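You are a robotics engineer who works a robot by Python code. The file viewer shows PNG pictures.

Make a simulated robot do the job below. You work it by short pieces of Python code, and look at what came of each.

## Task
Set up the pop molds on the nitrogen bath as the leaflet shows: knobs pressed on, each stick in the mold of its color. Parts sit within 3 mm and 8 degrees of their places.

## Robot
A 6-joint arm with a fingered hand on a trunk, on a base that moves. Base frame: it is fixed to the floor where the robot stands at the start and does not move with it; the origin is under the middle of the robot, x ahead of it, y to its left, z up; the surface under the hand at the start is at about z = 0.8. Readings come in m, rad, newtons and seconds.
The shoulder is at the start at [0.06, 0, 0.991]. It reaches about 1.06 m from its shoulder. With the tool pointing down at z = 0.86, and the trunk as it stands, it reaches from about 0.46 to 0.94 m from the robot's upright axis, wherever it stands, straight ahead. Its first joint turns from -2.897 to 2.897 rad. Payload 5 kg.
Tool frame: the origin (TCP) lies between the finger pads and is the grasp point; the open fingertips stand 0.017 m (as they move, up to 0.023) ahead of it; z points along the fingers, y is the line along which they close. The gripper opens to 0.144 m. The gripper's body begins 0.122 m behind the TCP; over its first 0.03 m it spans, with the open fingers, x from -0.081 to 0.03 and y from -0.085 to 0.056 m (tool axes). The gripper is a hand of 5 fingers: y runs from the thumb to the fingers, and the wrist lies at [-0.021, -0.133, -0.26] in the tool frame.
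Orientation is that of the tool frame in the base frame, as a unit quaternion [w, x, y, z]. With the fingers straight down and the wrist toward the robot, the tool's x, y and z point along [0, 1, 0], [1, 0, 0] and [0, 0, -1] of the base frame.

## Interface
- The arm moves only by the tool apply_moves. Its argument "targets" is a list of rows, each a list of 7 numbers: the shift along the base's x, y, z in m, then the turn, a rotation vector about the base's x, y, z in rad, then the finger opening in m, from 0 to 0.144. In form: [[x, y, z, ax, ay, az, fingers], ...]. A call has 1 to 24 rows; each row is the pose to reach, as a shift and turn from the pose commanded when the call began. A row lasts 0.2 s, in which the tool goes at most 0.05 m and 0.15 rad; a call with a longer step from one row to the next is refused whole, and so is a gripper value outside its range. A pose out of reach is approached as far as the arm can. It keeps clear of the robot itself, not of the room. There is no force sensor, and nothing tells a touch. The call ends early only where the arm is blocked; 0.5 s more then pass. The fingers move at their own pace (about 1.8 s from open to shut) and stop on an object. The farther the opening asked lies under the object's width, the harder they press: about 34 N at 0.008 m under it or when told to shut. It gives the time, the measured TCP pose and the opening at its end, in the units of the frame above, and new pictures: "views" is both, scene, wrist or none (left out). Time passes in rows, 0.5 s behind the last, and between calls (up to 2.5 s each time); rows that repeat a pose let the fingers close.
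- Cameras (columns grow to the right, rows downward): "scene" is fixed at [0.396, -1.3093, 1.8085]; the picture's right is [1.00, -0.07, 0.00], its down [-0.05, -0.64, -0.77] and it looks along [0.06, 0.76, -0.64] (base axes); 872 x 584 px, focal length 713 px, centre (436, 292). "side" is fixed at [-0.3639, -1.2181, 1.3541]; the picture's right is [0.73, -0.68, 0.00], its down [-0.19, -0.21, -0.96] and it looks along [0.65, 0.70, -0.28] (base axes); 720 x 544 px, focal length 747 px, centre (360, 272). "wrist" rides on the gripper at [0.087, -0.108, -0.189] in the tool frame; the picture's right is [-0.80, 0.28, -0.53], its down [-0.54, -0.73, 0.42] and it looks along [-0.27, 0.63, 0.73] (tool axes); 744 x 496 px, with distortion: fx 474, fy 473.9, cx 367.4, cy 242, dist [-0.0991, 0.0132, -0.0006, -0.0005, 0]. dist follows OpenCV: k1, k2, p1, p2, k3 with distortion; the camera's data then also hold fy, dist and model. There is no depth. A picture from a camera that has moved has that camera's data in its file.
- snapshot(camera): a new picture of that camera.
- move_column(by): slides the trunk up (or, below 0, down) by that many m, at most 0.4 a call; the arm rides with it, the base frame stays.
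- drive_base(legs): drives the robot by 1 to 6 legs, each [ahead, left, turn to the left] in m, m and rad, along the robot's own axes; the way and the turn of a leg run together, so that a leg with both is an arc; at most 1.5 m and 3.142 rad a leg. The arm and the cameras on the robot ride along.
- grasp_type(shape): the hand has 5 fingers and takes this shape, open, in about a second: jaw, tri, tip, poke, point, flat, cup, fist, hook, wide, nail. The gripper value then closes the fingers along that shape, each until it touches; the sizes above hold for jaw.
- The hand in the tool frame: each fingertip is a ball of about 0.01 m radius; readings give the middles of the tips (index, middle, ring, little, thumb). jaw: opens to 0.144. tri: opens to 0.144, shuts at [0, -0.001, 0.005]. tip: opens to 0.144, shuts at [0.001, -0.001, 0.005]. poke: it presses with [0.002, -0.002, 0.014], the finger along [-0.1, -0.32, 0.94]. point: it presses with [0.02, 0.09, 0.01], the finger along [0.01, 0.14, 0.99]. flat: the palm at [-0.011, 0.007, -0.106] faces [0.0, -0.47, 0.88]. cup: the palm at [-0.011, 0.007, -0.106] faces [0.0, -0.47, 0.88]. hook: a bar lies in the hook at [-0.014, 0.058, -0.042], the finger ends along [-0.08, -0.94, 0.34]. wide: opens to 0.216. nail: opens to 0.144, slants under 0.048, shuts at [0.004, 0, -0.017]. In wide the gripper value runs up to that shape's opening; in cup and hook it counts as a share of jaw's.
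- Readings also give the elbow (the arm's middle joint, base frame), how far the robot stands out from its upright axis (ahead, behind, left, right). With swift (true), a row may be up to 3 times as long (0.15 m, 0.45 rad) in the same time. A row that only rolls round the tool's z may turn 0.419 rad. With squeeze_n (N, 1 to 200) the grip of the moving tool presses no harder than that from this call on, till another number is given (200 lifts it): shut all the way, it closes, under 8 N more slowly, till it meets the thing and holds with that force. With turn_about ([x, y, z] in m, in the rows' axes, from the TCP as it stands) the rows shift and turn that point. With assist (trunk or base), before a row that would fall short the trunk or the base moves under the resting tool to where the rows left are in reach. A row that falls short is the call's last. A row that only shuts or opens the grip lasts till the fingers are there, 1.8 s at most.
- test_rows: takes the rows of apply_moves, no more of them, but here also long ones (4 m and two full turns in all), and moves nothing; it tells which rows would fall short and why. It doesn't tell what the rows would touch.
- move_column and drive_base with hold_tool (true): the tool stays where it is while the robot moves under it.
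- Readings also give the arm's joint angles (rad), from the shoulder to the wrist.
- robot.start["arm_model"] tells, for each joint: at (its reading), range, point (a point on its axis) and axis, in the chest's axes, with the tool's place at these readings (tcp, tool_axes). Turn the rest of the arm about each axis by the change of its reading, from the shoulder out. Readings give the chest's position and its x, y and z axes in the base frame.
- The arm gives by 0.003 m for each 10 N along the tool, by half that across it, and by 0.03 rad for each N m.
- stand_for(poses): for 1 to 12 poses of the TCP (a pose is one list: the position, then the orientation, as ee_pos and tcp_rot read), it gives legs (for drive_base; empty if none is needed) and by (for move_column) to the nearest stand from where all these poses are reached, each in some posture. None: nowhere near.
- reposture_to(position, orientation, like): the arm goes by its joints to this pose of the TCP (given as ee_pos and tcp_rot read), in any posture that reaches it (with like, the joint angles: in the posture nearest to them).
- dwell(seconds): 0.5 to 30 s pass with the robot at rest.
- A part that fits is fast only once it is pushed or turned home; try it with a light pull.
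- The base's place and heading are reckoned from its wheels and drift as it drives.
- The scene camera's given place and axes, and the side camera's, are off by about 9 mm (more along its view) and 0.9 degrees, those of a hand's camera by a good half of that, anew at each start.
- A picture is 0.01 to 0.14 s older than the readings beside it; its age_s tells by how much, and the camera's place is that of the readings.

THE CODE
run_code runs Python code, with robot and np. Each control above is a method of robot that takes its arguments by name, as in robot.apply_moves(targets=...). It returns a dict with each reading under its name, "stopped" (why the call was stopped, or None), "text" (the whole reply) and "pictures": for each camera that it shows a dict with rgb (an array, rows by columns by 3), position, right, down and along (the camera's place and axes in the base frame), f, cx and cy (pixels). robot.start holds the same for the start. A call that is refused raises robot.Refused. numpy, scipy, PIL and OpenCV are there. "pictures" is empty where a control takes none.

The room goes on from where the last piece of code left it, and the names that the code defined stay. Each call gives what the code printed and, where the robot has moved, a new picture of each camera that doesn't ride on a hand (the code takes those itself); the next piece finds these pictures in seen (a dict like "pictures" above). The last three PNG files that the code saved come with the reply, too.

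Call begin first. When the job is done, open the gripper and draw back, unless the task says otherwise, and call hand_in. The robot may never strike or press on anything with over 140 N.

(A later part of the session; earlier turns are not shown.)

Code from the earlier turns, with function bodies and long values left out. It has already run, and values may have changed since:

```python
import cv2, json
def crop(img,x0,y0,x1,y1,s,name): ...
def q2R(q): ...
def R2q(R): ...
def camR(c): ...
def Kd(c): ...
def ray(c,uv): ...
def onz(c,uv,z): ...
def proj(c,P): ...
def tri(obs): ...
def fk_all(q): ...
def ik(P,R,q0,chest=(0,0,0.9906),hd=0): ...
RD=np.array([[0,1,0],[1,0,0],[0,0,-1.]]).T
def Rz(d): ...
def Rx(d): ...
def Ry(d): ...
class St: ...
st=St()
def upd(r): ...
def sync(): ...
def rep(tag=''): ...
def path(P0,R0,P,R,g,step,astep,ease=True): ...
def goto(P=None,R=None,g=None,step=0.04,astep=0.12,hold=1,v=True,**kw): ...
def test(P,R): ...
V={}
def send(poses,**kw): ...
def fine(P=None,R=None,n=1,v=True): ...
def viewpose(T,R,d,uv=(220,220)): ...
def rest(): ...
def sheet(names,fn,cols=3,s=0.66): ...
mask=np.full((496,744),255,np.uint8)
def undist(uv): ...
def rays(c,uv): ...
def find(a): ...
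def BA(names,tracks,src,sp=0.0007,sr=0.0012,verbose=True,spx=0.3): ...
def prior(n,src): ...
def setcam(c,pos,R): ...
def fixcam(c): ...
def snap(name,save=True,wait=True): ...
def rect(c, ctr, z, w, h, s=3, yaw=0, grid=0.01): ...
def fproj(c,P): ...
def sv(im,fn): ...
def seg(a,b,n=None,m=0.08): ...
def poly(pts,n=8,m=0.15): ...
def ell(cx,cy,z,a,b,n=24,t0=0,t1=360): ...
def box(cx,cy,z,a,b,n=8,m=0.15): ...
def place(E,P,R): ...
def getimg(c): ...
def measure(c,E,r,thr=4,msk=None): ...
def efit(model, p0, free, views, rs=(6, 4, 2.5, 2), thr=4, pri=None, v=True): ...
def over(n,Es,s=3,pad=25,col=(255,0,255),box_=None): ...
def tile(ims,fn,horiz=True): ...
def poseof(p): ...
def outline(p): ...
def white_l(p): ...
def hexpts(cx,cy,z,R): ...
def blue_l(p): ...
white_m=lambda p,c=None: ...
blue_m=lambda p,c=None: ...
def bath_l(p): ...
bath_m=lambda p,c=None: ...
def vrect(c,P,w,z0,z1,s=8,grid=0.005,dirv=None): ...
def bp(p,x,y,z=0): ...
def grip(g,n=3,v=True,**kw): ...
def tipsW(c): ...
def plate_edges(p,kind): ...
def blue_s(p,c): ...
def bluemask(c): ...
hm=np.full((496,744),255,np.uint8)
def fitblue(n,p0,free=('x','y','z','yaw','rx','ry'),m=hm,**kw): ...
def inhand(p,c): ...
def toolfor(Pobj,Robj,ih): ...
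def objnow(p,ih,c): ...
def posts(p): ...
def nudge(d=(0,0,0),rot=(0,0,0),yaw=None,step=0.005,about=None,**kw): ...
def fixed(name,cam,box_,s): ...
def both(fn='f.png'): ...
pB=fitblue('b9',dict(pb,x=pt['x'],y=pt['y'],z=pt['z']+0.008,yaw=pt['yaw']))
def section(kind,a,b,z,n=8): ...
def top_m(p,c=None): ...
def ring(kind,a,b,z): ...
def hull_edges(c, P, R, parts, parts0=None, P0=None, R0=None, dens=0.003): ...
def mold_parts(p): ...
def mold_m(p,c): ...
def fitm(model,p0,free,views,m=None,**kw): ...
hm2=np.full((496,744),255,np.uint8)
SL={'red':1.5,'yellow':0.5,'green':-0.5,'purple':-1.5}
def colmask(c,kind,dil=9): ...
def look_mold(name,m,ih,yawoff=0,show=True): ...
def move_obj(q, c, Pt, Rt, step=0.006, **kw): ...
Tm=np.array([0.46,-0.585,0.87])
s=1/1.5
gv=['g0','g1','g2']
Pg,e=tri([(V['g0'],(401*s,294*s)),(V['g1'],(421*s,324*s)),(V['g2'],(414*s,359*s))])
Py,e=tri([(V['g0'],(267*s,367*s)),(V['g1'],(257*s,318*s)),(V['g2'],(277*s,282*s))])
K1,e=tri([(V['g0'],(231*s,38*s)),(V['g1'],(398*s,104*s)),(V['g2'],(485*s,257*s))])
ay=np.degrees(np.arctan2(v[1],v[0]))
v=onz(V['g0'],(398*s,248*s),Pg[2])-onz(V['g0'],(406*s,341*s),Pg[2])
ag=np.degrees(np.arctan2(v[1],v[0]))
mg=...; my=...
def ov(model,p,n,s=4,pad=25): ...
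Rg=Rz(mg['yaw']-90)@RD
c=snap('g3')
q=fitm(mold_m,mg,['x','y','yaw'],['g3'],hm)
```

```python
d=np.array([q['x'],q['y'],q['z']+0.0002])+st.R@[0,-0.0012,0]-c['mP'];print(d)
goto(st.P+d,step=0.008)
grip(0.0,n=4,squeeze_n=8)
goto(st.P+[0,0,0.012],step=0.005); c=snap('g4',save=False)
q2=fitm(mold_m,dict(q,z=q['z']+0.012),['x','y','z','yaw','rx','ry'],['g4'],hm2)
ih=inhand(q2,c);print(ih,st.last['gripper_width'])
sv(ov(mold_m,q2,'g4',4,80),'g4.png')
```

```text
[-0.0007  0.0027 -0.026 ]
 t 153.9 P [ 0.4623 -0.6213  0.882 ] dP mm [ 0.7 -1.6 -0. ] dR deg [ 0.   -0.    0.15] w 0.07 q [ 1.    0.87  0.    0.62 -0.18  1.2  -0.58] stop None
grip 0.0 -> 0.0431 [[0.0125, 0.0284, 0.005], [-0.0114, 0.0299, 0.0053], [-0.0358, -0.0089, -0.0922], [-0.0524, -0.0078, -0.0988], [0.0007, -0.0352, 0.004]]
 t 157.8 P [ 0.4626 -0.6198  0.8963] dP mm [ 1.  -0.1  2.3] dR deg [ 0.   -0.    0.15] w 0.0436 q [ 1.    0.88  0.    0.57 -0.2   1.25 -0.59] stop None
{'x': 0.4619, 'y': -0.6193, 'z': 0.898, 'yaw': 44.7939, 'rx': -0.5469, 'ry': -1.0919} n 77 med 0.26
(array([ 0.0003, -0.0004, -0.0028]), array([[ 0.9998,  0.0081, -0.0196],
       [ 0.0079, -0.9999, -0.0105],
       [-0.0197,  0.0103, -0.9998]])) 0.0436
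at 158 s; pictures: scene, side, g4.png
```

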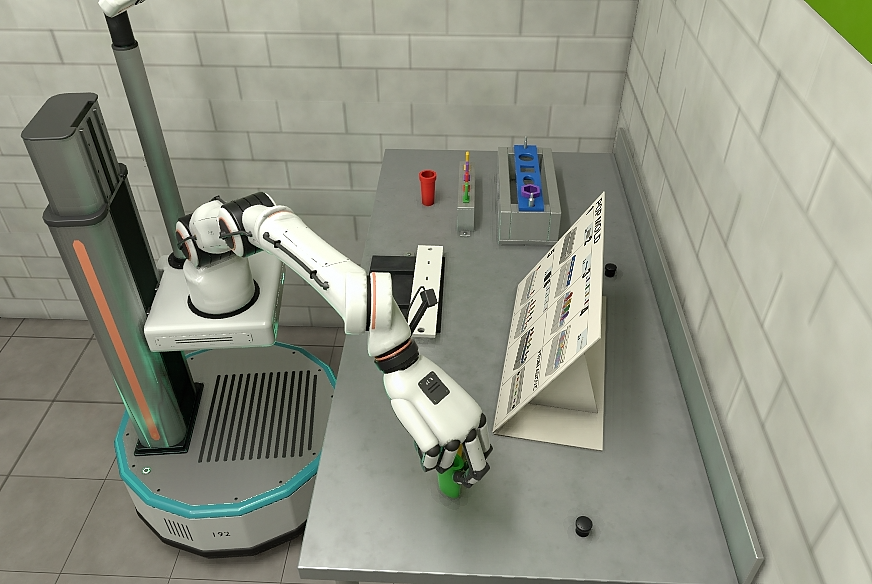

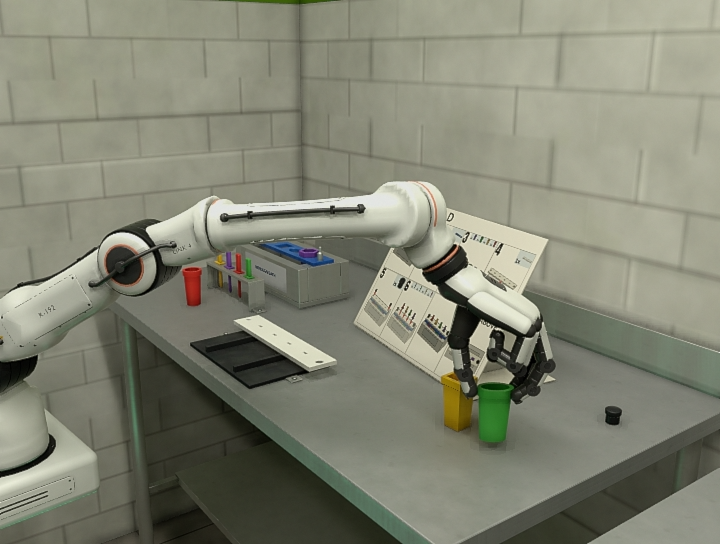

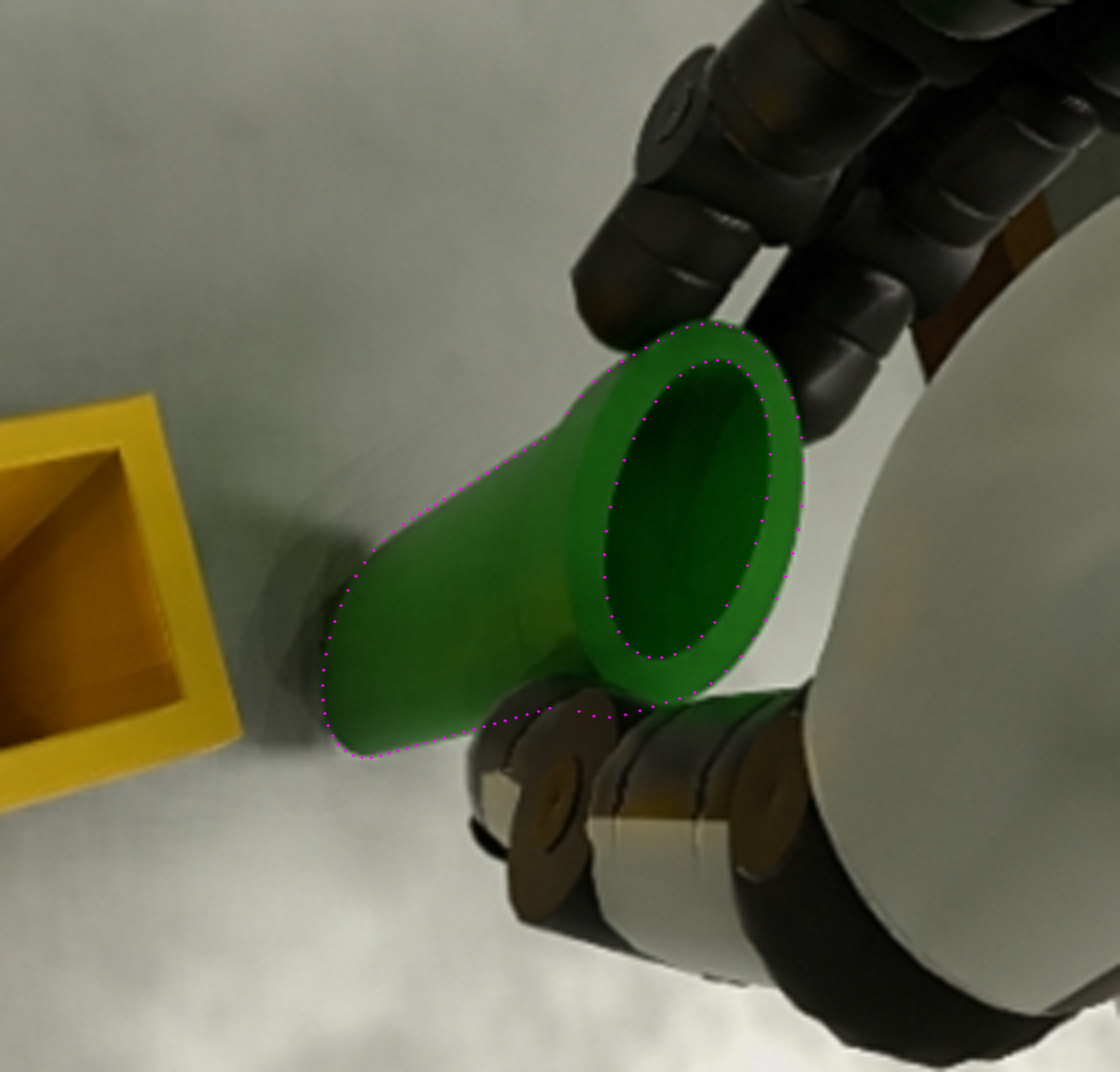

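```python
goto((0.39,-0.605,0.90),step=0.015,v=False)
goto((0.385,-0.46,0.90),Rz(-60)@RD,step=0.02,v=False)
P,R=toolfor((0.40,-0.39,0.893),Rz(0),(np.array([0.0003,-0.0004,-0.0008]),ih[1]))
goto(P,R,step=0.02,astep=0.08); c=snap('g5',save=False)
q2=fitm(mold_m,objnow(mg,ih,c),['x','y','z','yaw','rx','ry'],['g5'],hm2);print(inhand(q2,c)[0])
goto(st.P+[0,0,-0.0095],step=0.003)
grip(0.068,n=4)
goto(st.P+[0,0,0.04],step=0.01,v=False); c=snap('g6',save=False)
mg=fitm(mold_m,dict(mg,x=q2['x'],y=q2['y'],yaw=q2['yaw']),['x','y','yaw'],['g6'],hm)
goto((mg['x'],mg['y'],0.925),Rz(mg['yaw'])@RD,g=0.052,v=False)
goto((mg['x'],mg['y'],0.908),step=0.01);c=snap('g7',save=False)
q=fitm(mold_m,mg,['x','y','yaw'],['g7'],hm2)
tile([ov(mold_m,mg,'g6',3,80),ov(mold_m,q,'g7',3,80)],'a.png')
```

```text
t 165.7 P [ 0.3973 -0.3907  0.8933] dP mm [-2.4 -0.3  1.1] dR deg [-0.02  0.25  0.23] w 0.0435 q [ 0.65  0.18  0.    1.62 -0.93  1.19  0.82] stop None
{'x': 0.3975, 'y': -0.3907, 'z': 0.8966, 'yaw': 0.4939, 'rx': -0.0446, 'ry': 0.6373} n 79 med 0.26
[ 0.0003 -0.0007 -0.0029]
 t 167.9 P [ 0.3984 -0.3913  0.8833] dP mm [-1.3 -0.9  0.6] dR deg [ 0.09  0.13 -0.12] w 0.0445 q [ 0.65  0.19  0.    1.64 -0.93  1.17  0.84] stop None
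grip 0.068 -> 0.0682 [[0.013, 0.0438, 0.0065], [-0.0122, 0.0437, 0.006], [-0.0354, -0.0104, -0.0785], [-0.052, -0.0107, -0.0892], [0.0001, -0.0455, 0.0036]]
{'x': 0.3968, 'y': -0.3913, 'yaw': 0.7579} n 111 med 0.29
 t 177.0 P [ 0.3959 -0.394   0.9076] dP mm [-0.9 -2.7 -0.4] dR deg [-0.16 -0.   -0.27] w 0.0515 q [ 1.01  0.28  0.    1.47  0.25  1.3  -1.59] stop None
{'x': 0.397, 'y': -0.3908, 'yaw': 1.7388} n 112 med 0.36
at 178 s; pictures: scene, side, a.png
```

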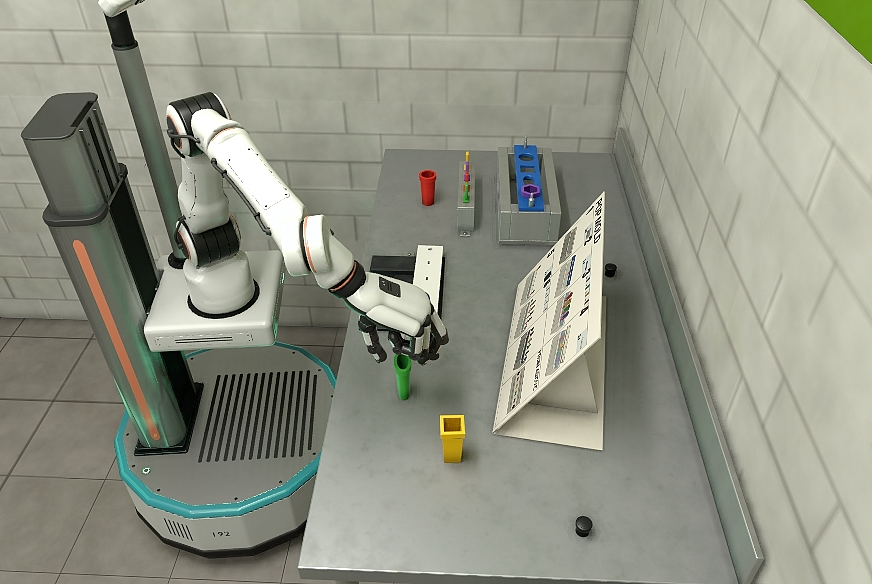

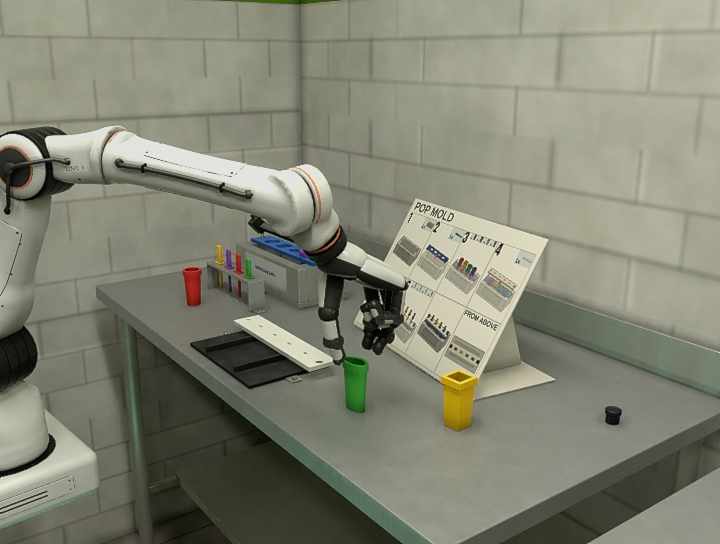

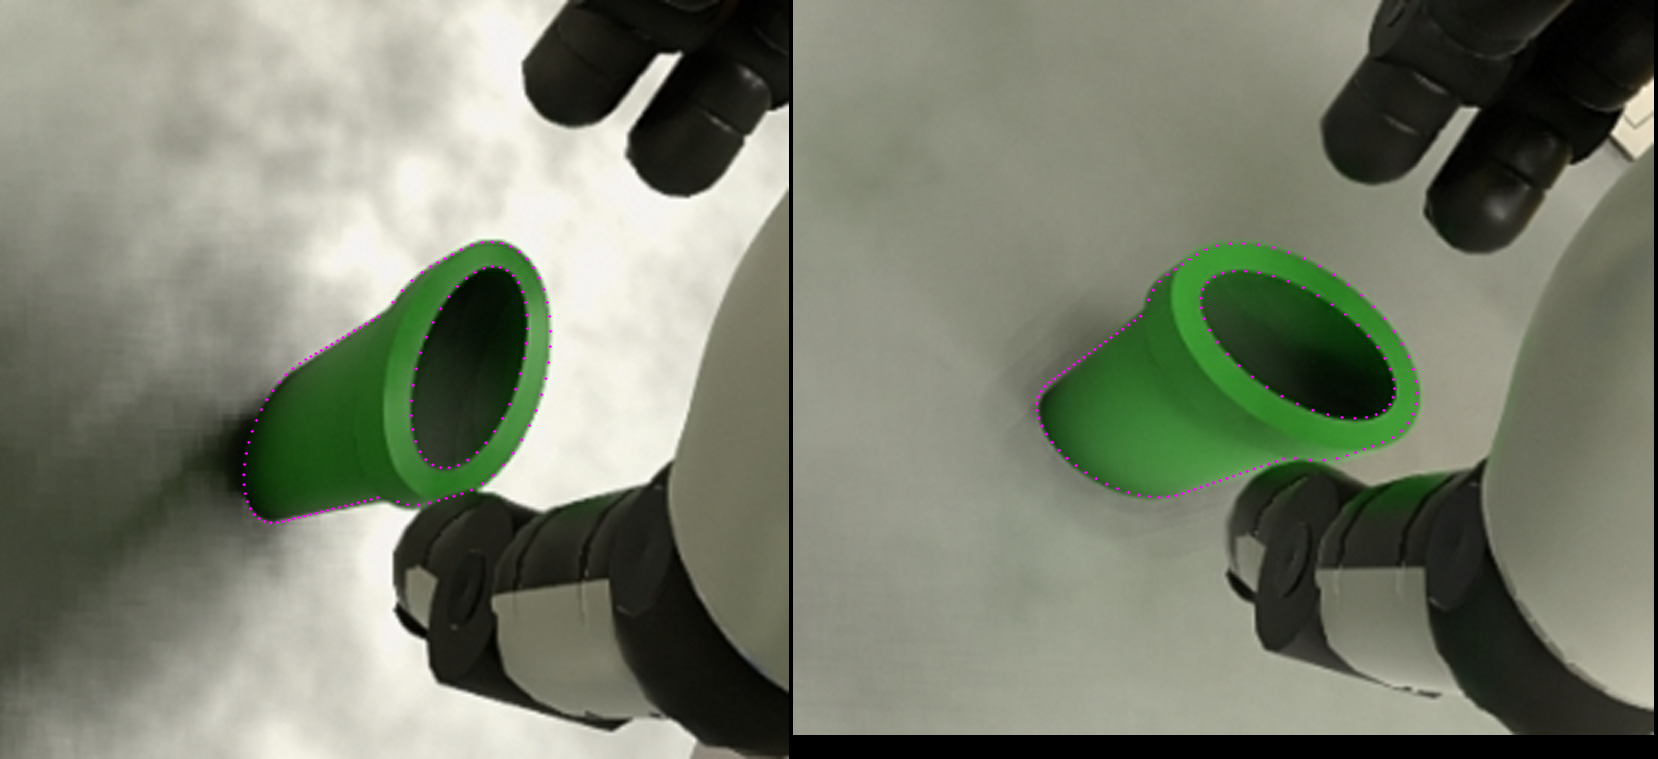

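```python
def pick_mold(q,c,name,dy=-0.0005,sq=10):
    d=np.array([q['x'],q['y'],q['z']+0.0004])+st.R@[0,dy,0]-c['mP'];print(d)
    goto(st.P+d,step=0.008)
    grip(0.0,n=4,squeeze_n=sq)
    goto(st.P+[0,0,0.015],step=0.005); c=snap(name,save=False)
    q2=fitm(mold_m,dict(q,z=q['z']+0.015),['x','y','z','rx','ry']+([] if q['kind']=='red' else ['yaw']),[name],hm2)
    ih=inhand(q2,c);print(ih,st.last['gripper_width'])
    sv(ov(mold_m,q2,name,3,80),name+'.png');return q2,ih
def carry_mold(m,ih,name,via=(),yawoff=0):
    T=bp(pB,0,SL[m['kind']]*0.0578)
    goto([st.P[0],st.P[1],1.02],step=0.025,v=False)
    P,R=toolfor((T[0],T[1],1.02),Rz(pB['yaw']+yawoff),ih)
    for w in via: goto((w[0],w[1],1.02),R,step=0.03,v=False)
    print(test(P,R)[:120])
    goto(P,R,step=0.03,v=False)
    goto(P-[0,0,0.025],step=0.012)
    return look_mold(name,m,ih,yawoff)
q2,ih=pick_mold(q,c,'g8')
assert abs(ih[0]).max()<0.008
q,b,T,ih,c=carry_mold(mg,ih,'g9',via=[(0.52,0.0)])
```

```text
[ 0.0004  0.004  -0.0246]
 t 179.0 P [ 0.3974 -0.388   0.883 ] dP mm [ 0.2 -0.7 -0.4] dR deg [-0.24 -0.08 -0.27] w 0.0515 q [ 1.    0.28  0.    1.53  0.29  1.23 -1.6 ] stop None
grip 0.0 -> 0.0234 [[0.0132, 0.0189, 0.0044], [-0.0124, 0.02, 0.0058], [-0.0349, -0.01, -0.0854], [-0.0509, -0.0099, -0.0958], [-0.0001, -0.0263, 0.0044]]
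 t 182.5 P [ 0.3975 -0.3895  0.8975] dP mm [ 0.3 -2.2 -0.9] dR deg [-0.24 -0.08 -0.27] w 0.0234 q [ 1.01  0.27  0.    1.5   0.27  1.26 -1.59] stop None
{'x': 0.3953, 'y': -0.3918, 'z': 0.8982, 'rx': 0.1345, 'ry': -0.9017, 'yaw': 2.043} n 90 med 0.3
(array([-0.002 , -0.0018,  0.0002]), array([[ 0.0269,  0.9996, -0.0076],
       [ 0.9995, -0.027 , -0.0146],
       [-0.0148, -0.0072, -0.9999]])) 0.0234
every row is in reach
fingertips at the last pose, as now bent (base frame): [[0.746, 0.189, 1.014], [0.743, 0.165, 1.01
 t 195.1 P [0.7264 0.1805 0.9962] dP mm [ 0.8 -1.1  1. ] dR deg [-0.02  0.19  0.28] w 0.0228 q [-0.21  0.63  0.    0.73 -0.62  1.41 -0.04] stop None
{'x': 0.7224, 'y': 0.1796, 'z': 0.9986, 'rx': -0.8525, 'ry': -0.0893, 'yaw': -8.259} n 86 med 0.18
{'x': 0.7284, 'y': 0.2092, 'yaw': -6.9018} n 158 med 0.25
top-hole [-2.4 -1.2 96.6] bottom-hole [-2.3 -2.4 13.7] dyaw -1.4
at 196 s; pictures: scene, side, g8.png, g9.png
```

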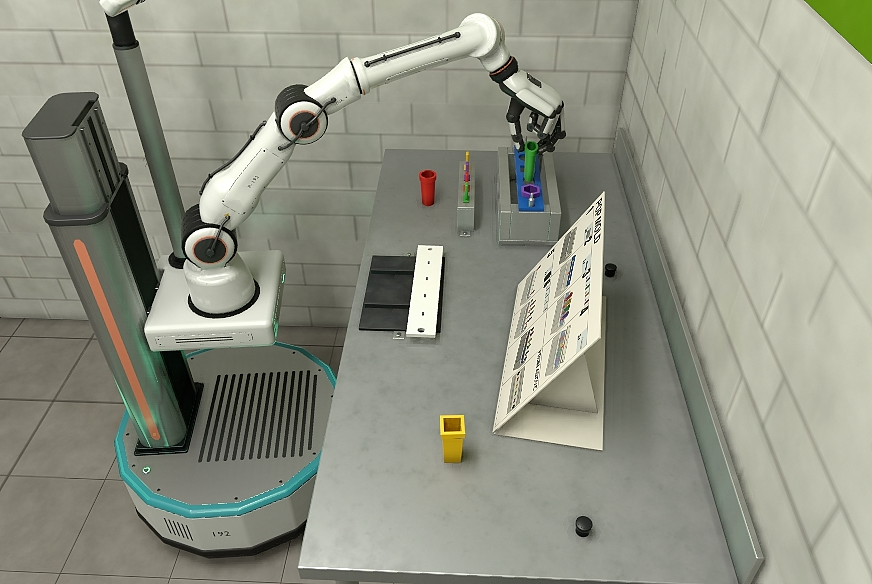

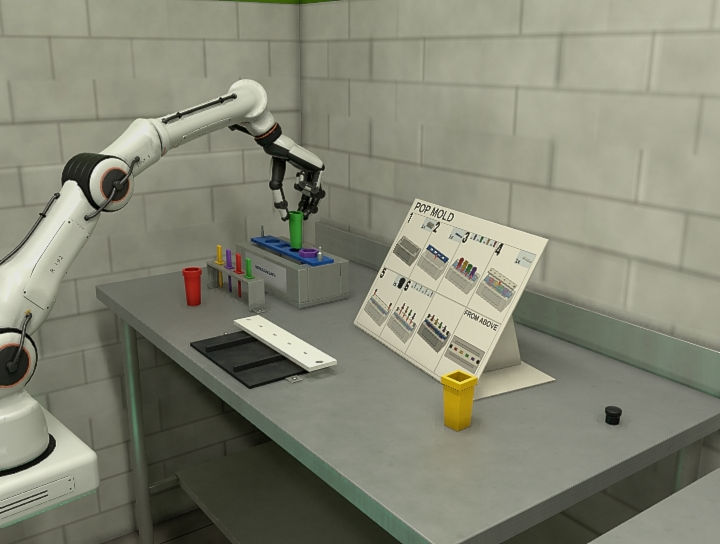

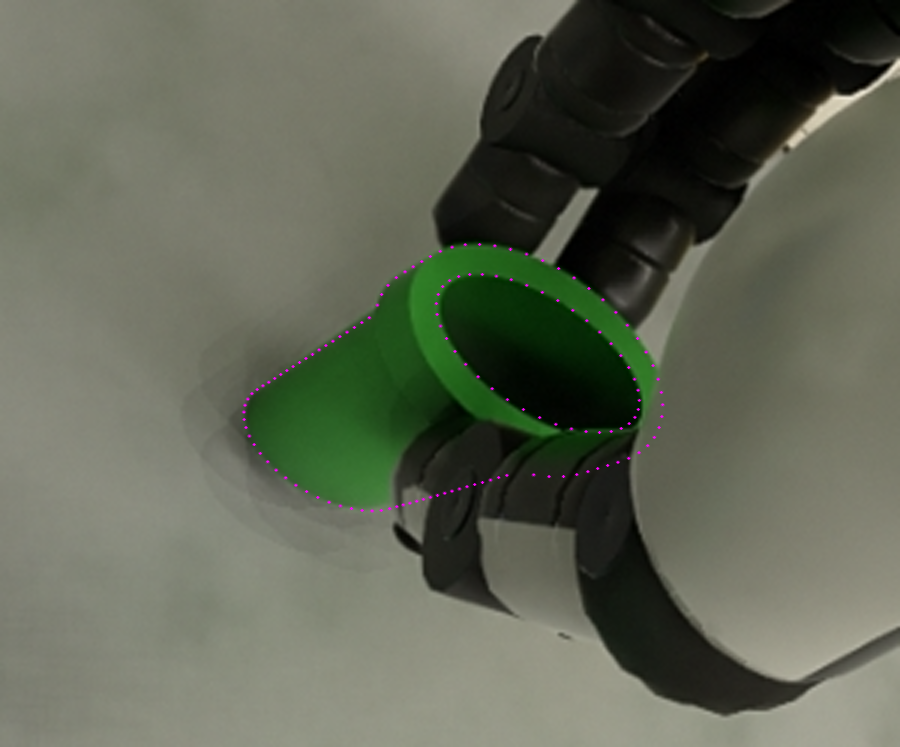

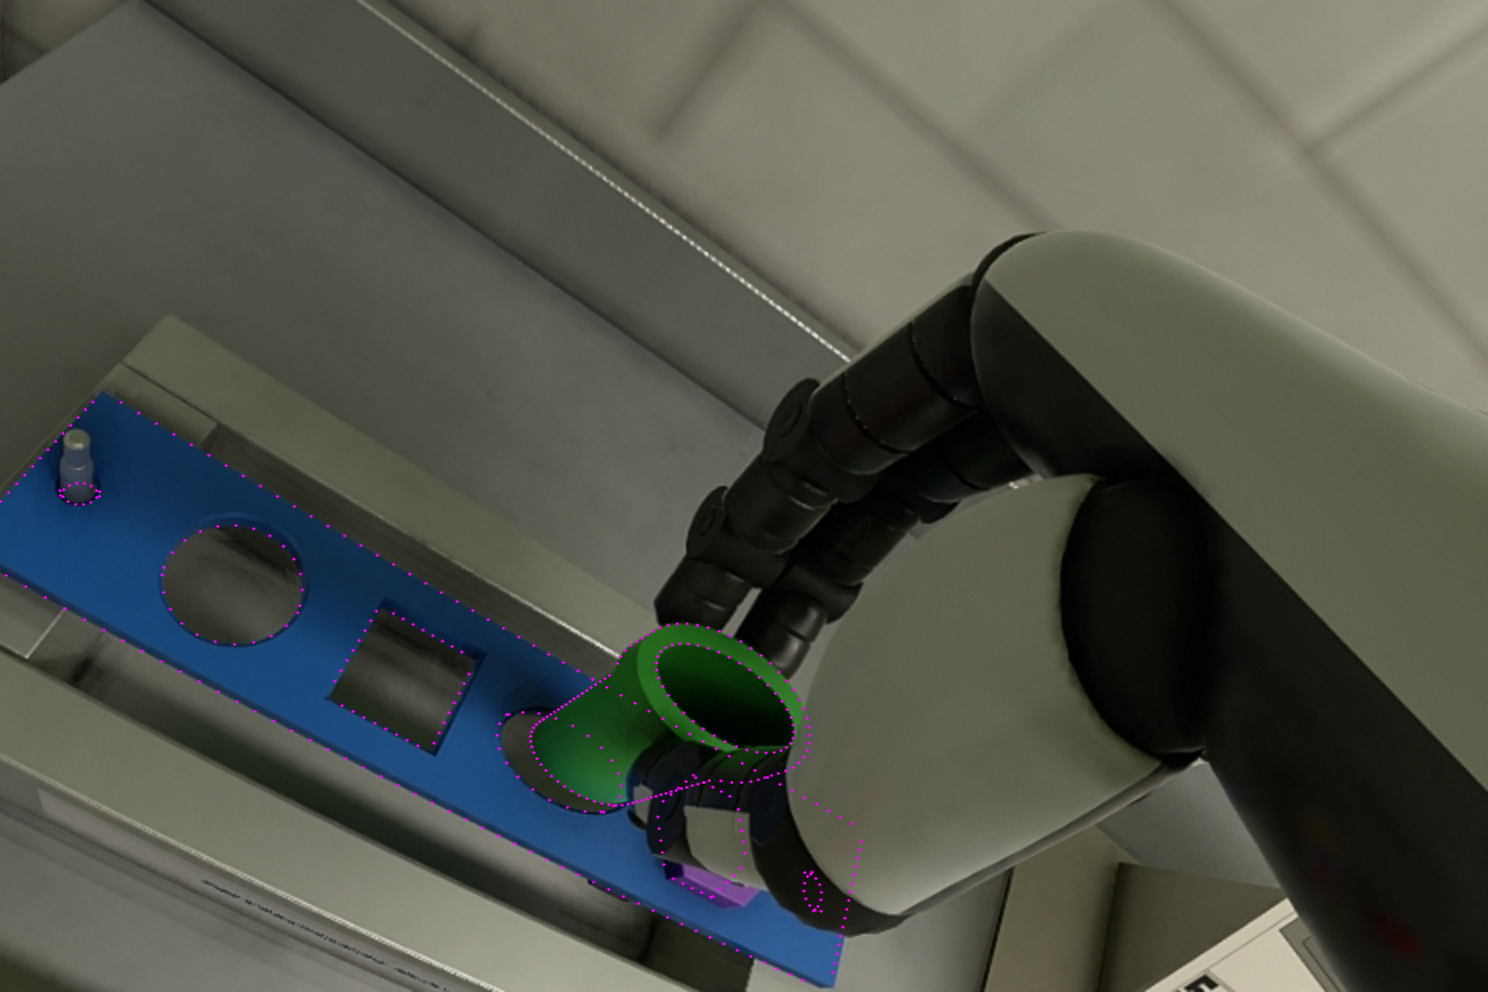

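```python
def slide(q,c,zt=0.0004):
    P,R=poseof(q);C=c['position'];a=(c['mR'].T@(P-c['mP']))[2];ac=(c['mR'].T@(C-c['mP']))[2]
    Pn=C+(P-C)*(zt-ac)/(a-ac);return dict(q,x=Pn[0],y=Pn[1],z=Pn[2])
def seat_mold(m,q,b,T,c,name,yawoff=0,gopen=0.055):
    q=slide(q,c);print('offset',((poseof(q)[0]-T)*1000).round(1))
    if m['kind']=='red': yw=q['yaw']
    else: yw=b['yaw']+yawoff
    move_obj(q,c,T+[0,0,0.09],Rz(yw),v=False)
    goto(st.P-[0,0,0.05],step=0.007)
    q,b,T,ih,c=look_mold(name+'a',m,inhand(q,c),yawoff,show=False);q=slide(q,c);d=T-poseof(q)[0];print(ih[0],d)
    d[2]=0;d=np.clip(d,-0.0015,0.0015)*0.7
    goto(st.P+d+[0,0,0.9195-q['z']],step=0.005)
    c=snap(name+'b',save=False);sv(cv2.resize(c['rgb'][200:460,200:500],None,fx=3,fy=3,interpolation=cv2.INTER_CUBIC),name+'b.png')
    grip(gopen,n=4)
    goto(st.P+[0,0,0.04],step=0.01,v=False); c=snap(name+'c',save=False)
    q=fitm(top_m,dict(m,x=T[0],y=T[1],z=0.915,yaw=yw,rx=0,ry=0),['x','y','z']+([] if m['kind']=='red' else ['yaw']),[name+'c'],hm);print(T)
    sv(over(name+'c',top_m(q),4,pad=90),name+'c.png')
seat_mold(mg,q,b,T,c,'g10',gopen=0.045)
```

```text
offset [-1.2 -2.5 93.8]
 t 198.9 P [0.7259 0.1836 0.9425] dP mm [-0.9 -0.5  1.1] dR deg [ 0.02  0.07 -0.1 ] w 0.0221 q [-0.2   0.57  0.    0.96 -0.54  1.19  0.06] stop None
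{'x': 0.7224, 'y': 0.1818, 'z': 0.9427, 'rx': 2.5799, 'ry': -1.3697, 'yaw': -3.0524} n 68 med 0.32
{'x': 0.7267, 'y': 0.2098, 'yaw': -6.9461} n 138 med 0.22
top-hole [-0.9  0.7 40.7] bottom-hole [  0.8   4.5 -42.2] dyaw 3.9
[-0.002  -0.0027 -0.0006] [ 0.0003 -0.0003 -0.0397]
 t 201.1 P [0.7264 0.1816 0.9206] dP mm [-0.6 -2.3  1.4] dR deg [ 0.02  0.07 -0.03] w 0.022 q [-0.2   0.57  0.    1.02 -0.53  1.13  0.09] stop None
grip 0.045 -> 0.0468 [[0.0117, 0.0335, 0.0049], [-0.012, 0.0331, 0.0046], [-0.0354, -0.0084, -0.0808], [-0.0522, -0.0122, -0.0881], [-0.0008, -0.0338, 0.0042]]
{'x': 0.7223, 'y': 0.1802, 'z': 0.9181, 'yaw': -5.7623} n 57 med 0.18
[0.7232 0.1811 0.902 ]
at 206 s; pictures: scene, side, g10b.png, g10c.png
```

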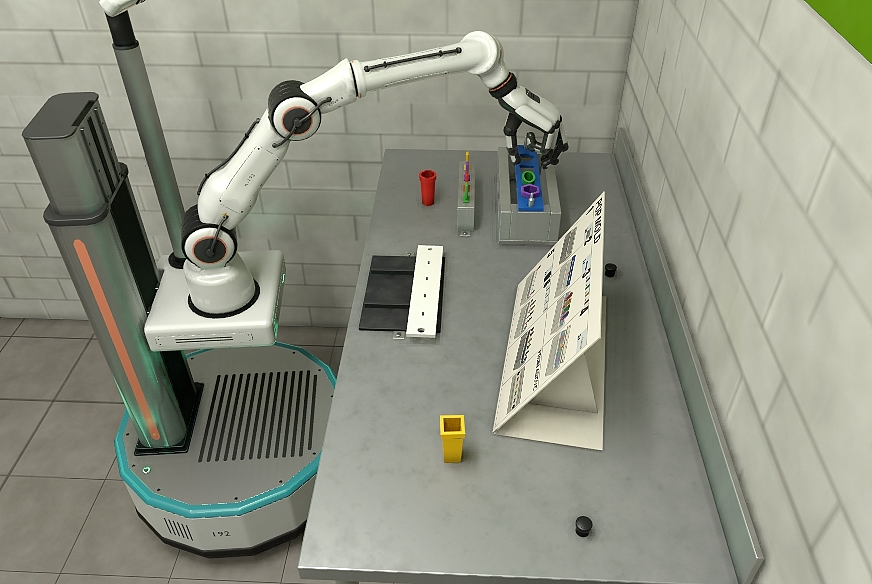

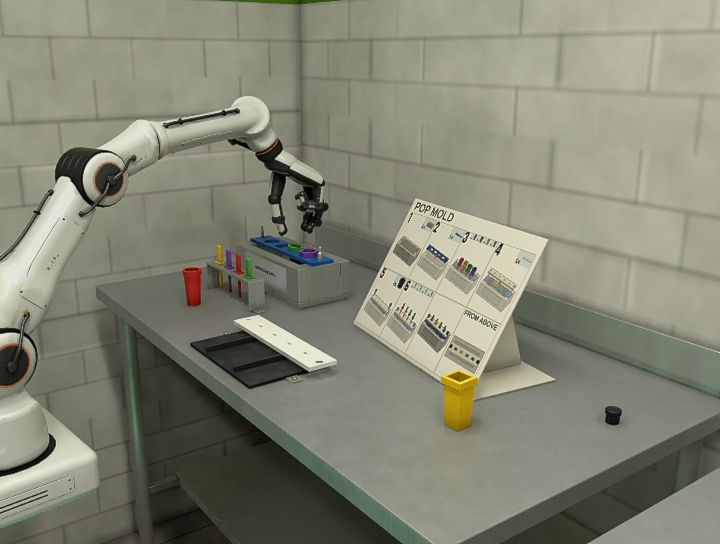

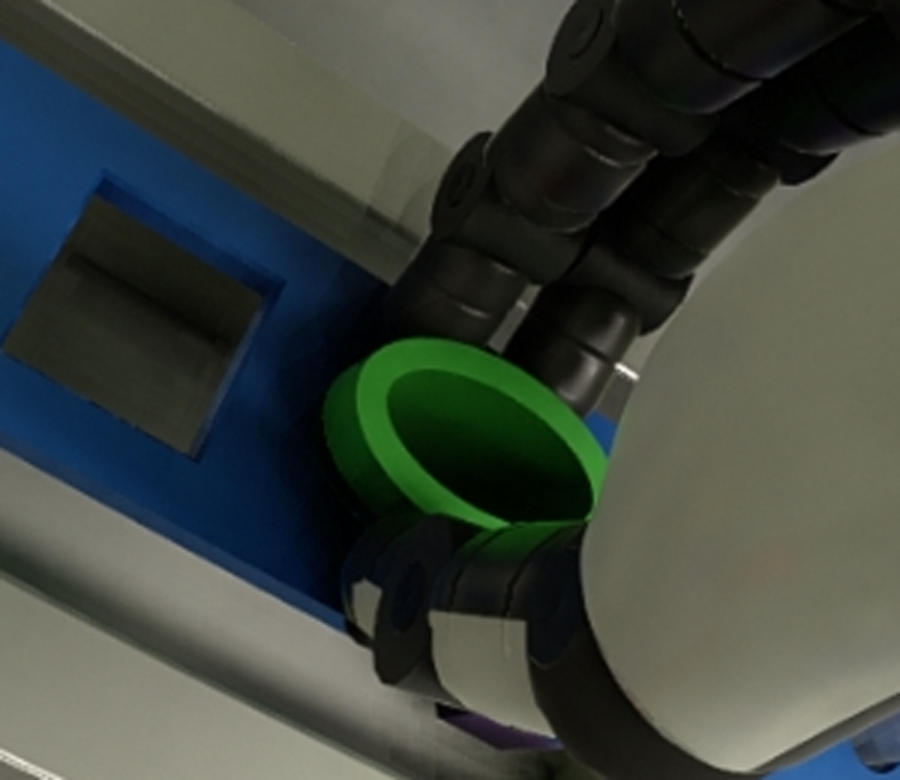

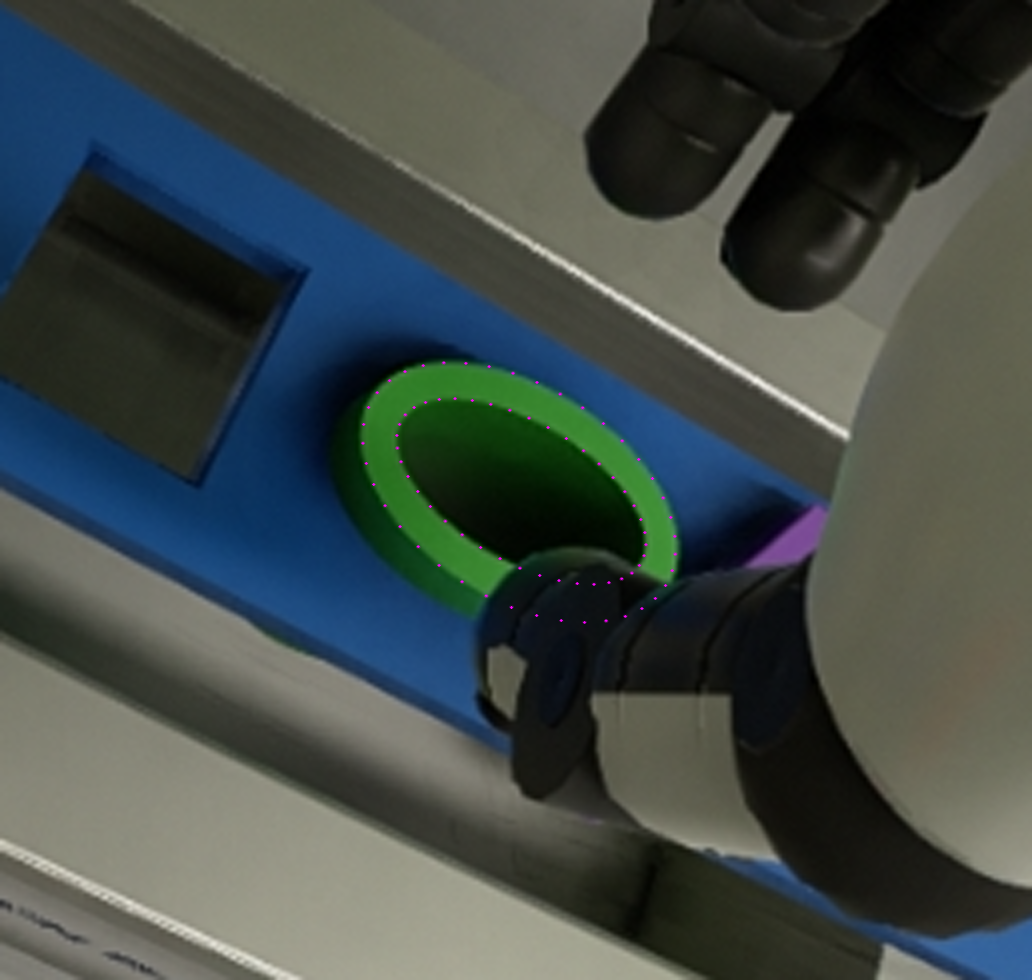

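```python
goto(st.P+[-0.08,0,0.04],g=0.06,v=False)
goto((0.48,-0.1,1.0),Rz(-25)@RD,v=False)
my['yaw']-=90
Ry_=Rz(my['yaw'])@RD
goto((0.43,-0.42,0.96),Rz(-70)@RD,v=False)
print(test((my['x'],my['y'],0.93),Ry_)[:100])
goto((my['x'],my['y'],0.93),Ry_,v=False)
goto((my['x'],my['y'],0.908),step=0.01);c=snap('y1',save=False)
q=fitm(mold_m,my,['x','y','yaw'],['y1'],hm2)
sv(ov(mold_m,q,'y1',3,80),'y1.png')
```

```text
every row is in reach
fingertips at the last pose, as now bent (base frame): [[0.484, -0.585, 0.925]
 t 216.7 P [ 0.4747 -0.5444  0.9079] dP mm [ 0.8 -1.2 -0.1] dR deg [-0.11  0.35 -0.05] w 0.0595 q [ 0.75  0.7   0.    0.84 -0.92  1.41  0.55] stop None
{'x': 0.4744, 'y': -0.5434, 'yaw': -92.5487} n 102 med 0.2
at 217 s; pictures: scene, side, y1.png
```

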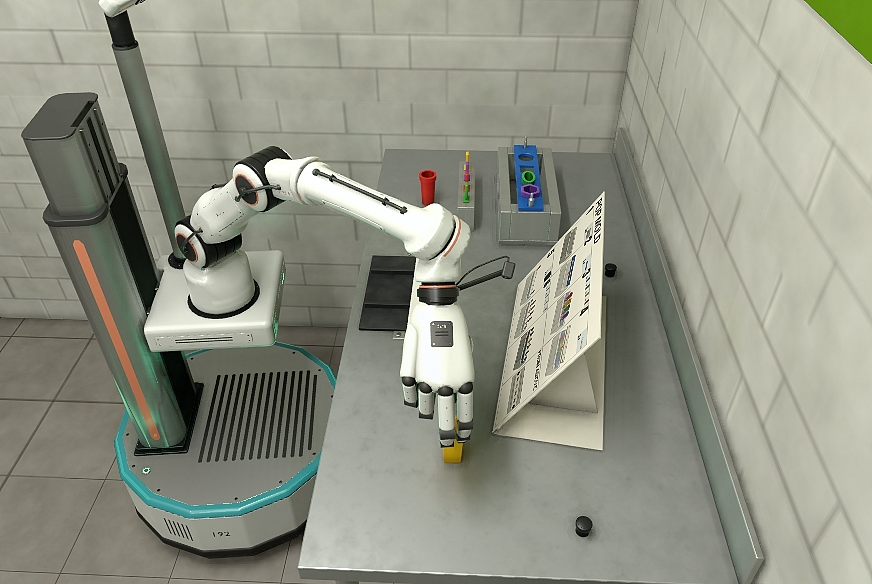

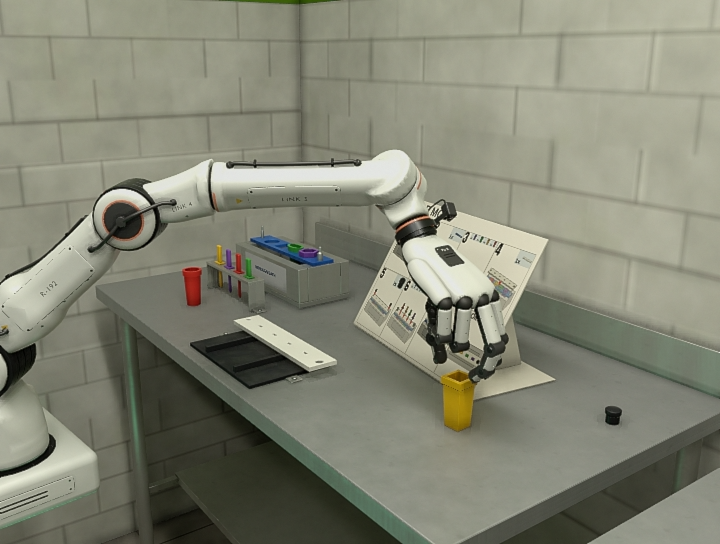

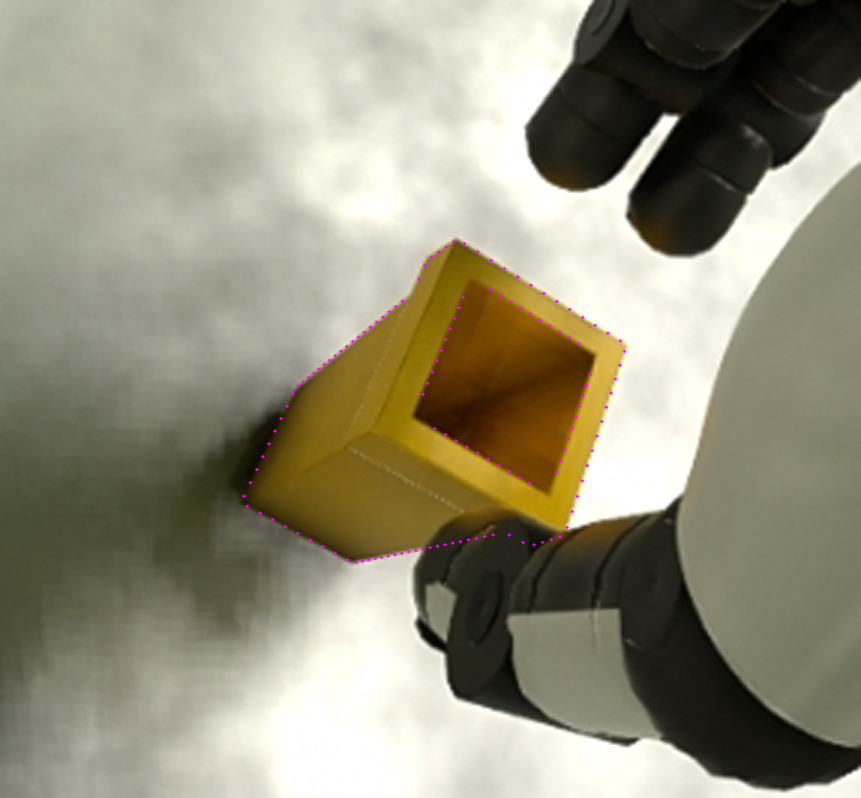

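```python
def column(by):
    a=st.mP.copy();aR=st.mR.copy()
    r=upd(robot.move_column(by=by,hold_tool=True));print('column',r['chest position'],((st.mP-a)*1000).round(1),r['stopped'])
q2,ih=pick_mold(q,c,'y2',dy=0.0005)
assert abs(ih[0]).max()<0.008
goto((0.43,-0.46,0.95),Rz(-70)@RD,step=0.02,v=False)
goto((0.46,-0.25,1.0),Rz(-30)@RD,step=0.03,v=False)
column(0.07)
q,b,T,ih,c=carry_mold(my,ih,'y3',via=[(0.54,0.03)])
```

```text
[ 0.0006  0.0001 -0.0238]
 t 218.7 P [ 0.4745 -0.5454  0.8838] dP mm [ 0.  -2.4 -0.4] dR deg [-0.11  0.35 -0.05] w 0.0595 q [ 0.76  0.7   0.    0.9  -0.91  1.34  0.6 ] stop None
grip 0.0 -> 0.0352 [[0.0119, 0.0272, 0.0065], [-0.0132, 0.0265, 0.0061], [-0.0348, -0.009, -0.087], [-0.0509, -0.0102, -0.0964], [0.0001, -0.0299, 0.0037]]
 t 222.2 P [ 0.4733 -0.5428  0.8983] dP mm [-1.2  0.2 -0.9] dR deg [-0.11  0.35 -0.05] w 0.0344 q [ 0.75  0.7   0.    0.87 -0.91  1.38  0.57] stop None
{'x': 0.4739, 'y': -0.5425, 'z': 0.9001, 'rx': -0.8443, 'ry': 1.309, 'yaw': -93.853} n 73 med 0.15
(array([ 0.0004, -0.0017, -0.0021]), array([[-0.0261,  0.9996,  0.0081],
       [ 0.9993,  0.0259,  0.0257],
       [ 0.0255,  0.0088, -0.9996]])) 0.0344
column [-0.0872, 0.0494, 0.945] [ 1.2  1.1 -0.5] None
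every row is in reach
fingertips at the last pose, as now bent (base frame): [[0.759, 0.244, 1.012], [0.757, 0.22, 1.011
 t 238.6 P [0.7322 0.2351 0.9894] dP mm [ 0.1 -1.5 -3.5] dR deg [-0.05  0.36 -0.32] w 0.0337 q [-0.28  0.6   0.    0.99 -0.58  1.1   0.17] stop None
{'x': 0.7308, 'y': 0.2353, 'z': 0.9914, 'rx': 0.9607, 'ry': -0.5305, 'yaw': -6.0415} n 71 med 0.1
{'x': 0.7271, 'y': 0.2093, 'yaw': -7.034} n 132 med 0.26
top-hole [ 0.5 -2.6 89.4] bottom-hole [ 1.2 -1.2  6.4] dyaw 1.0
at 239 s; pictures: scene, side, y2.png, y3.png
```

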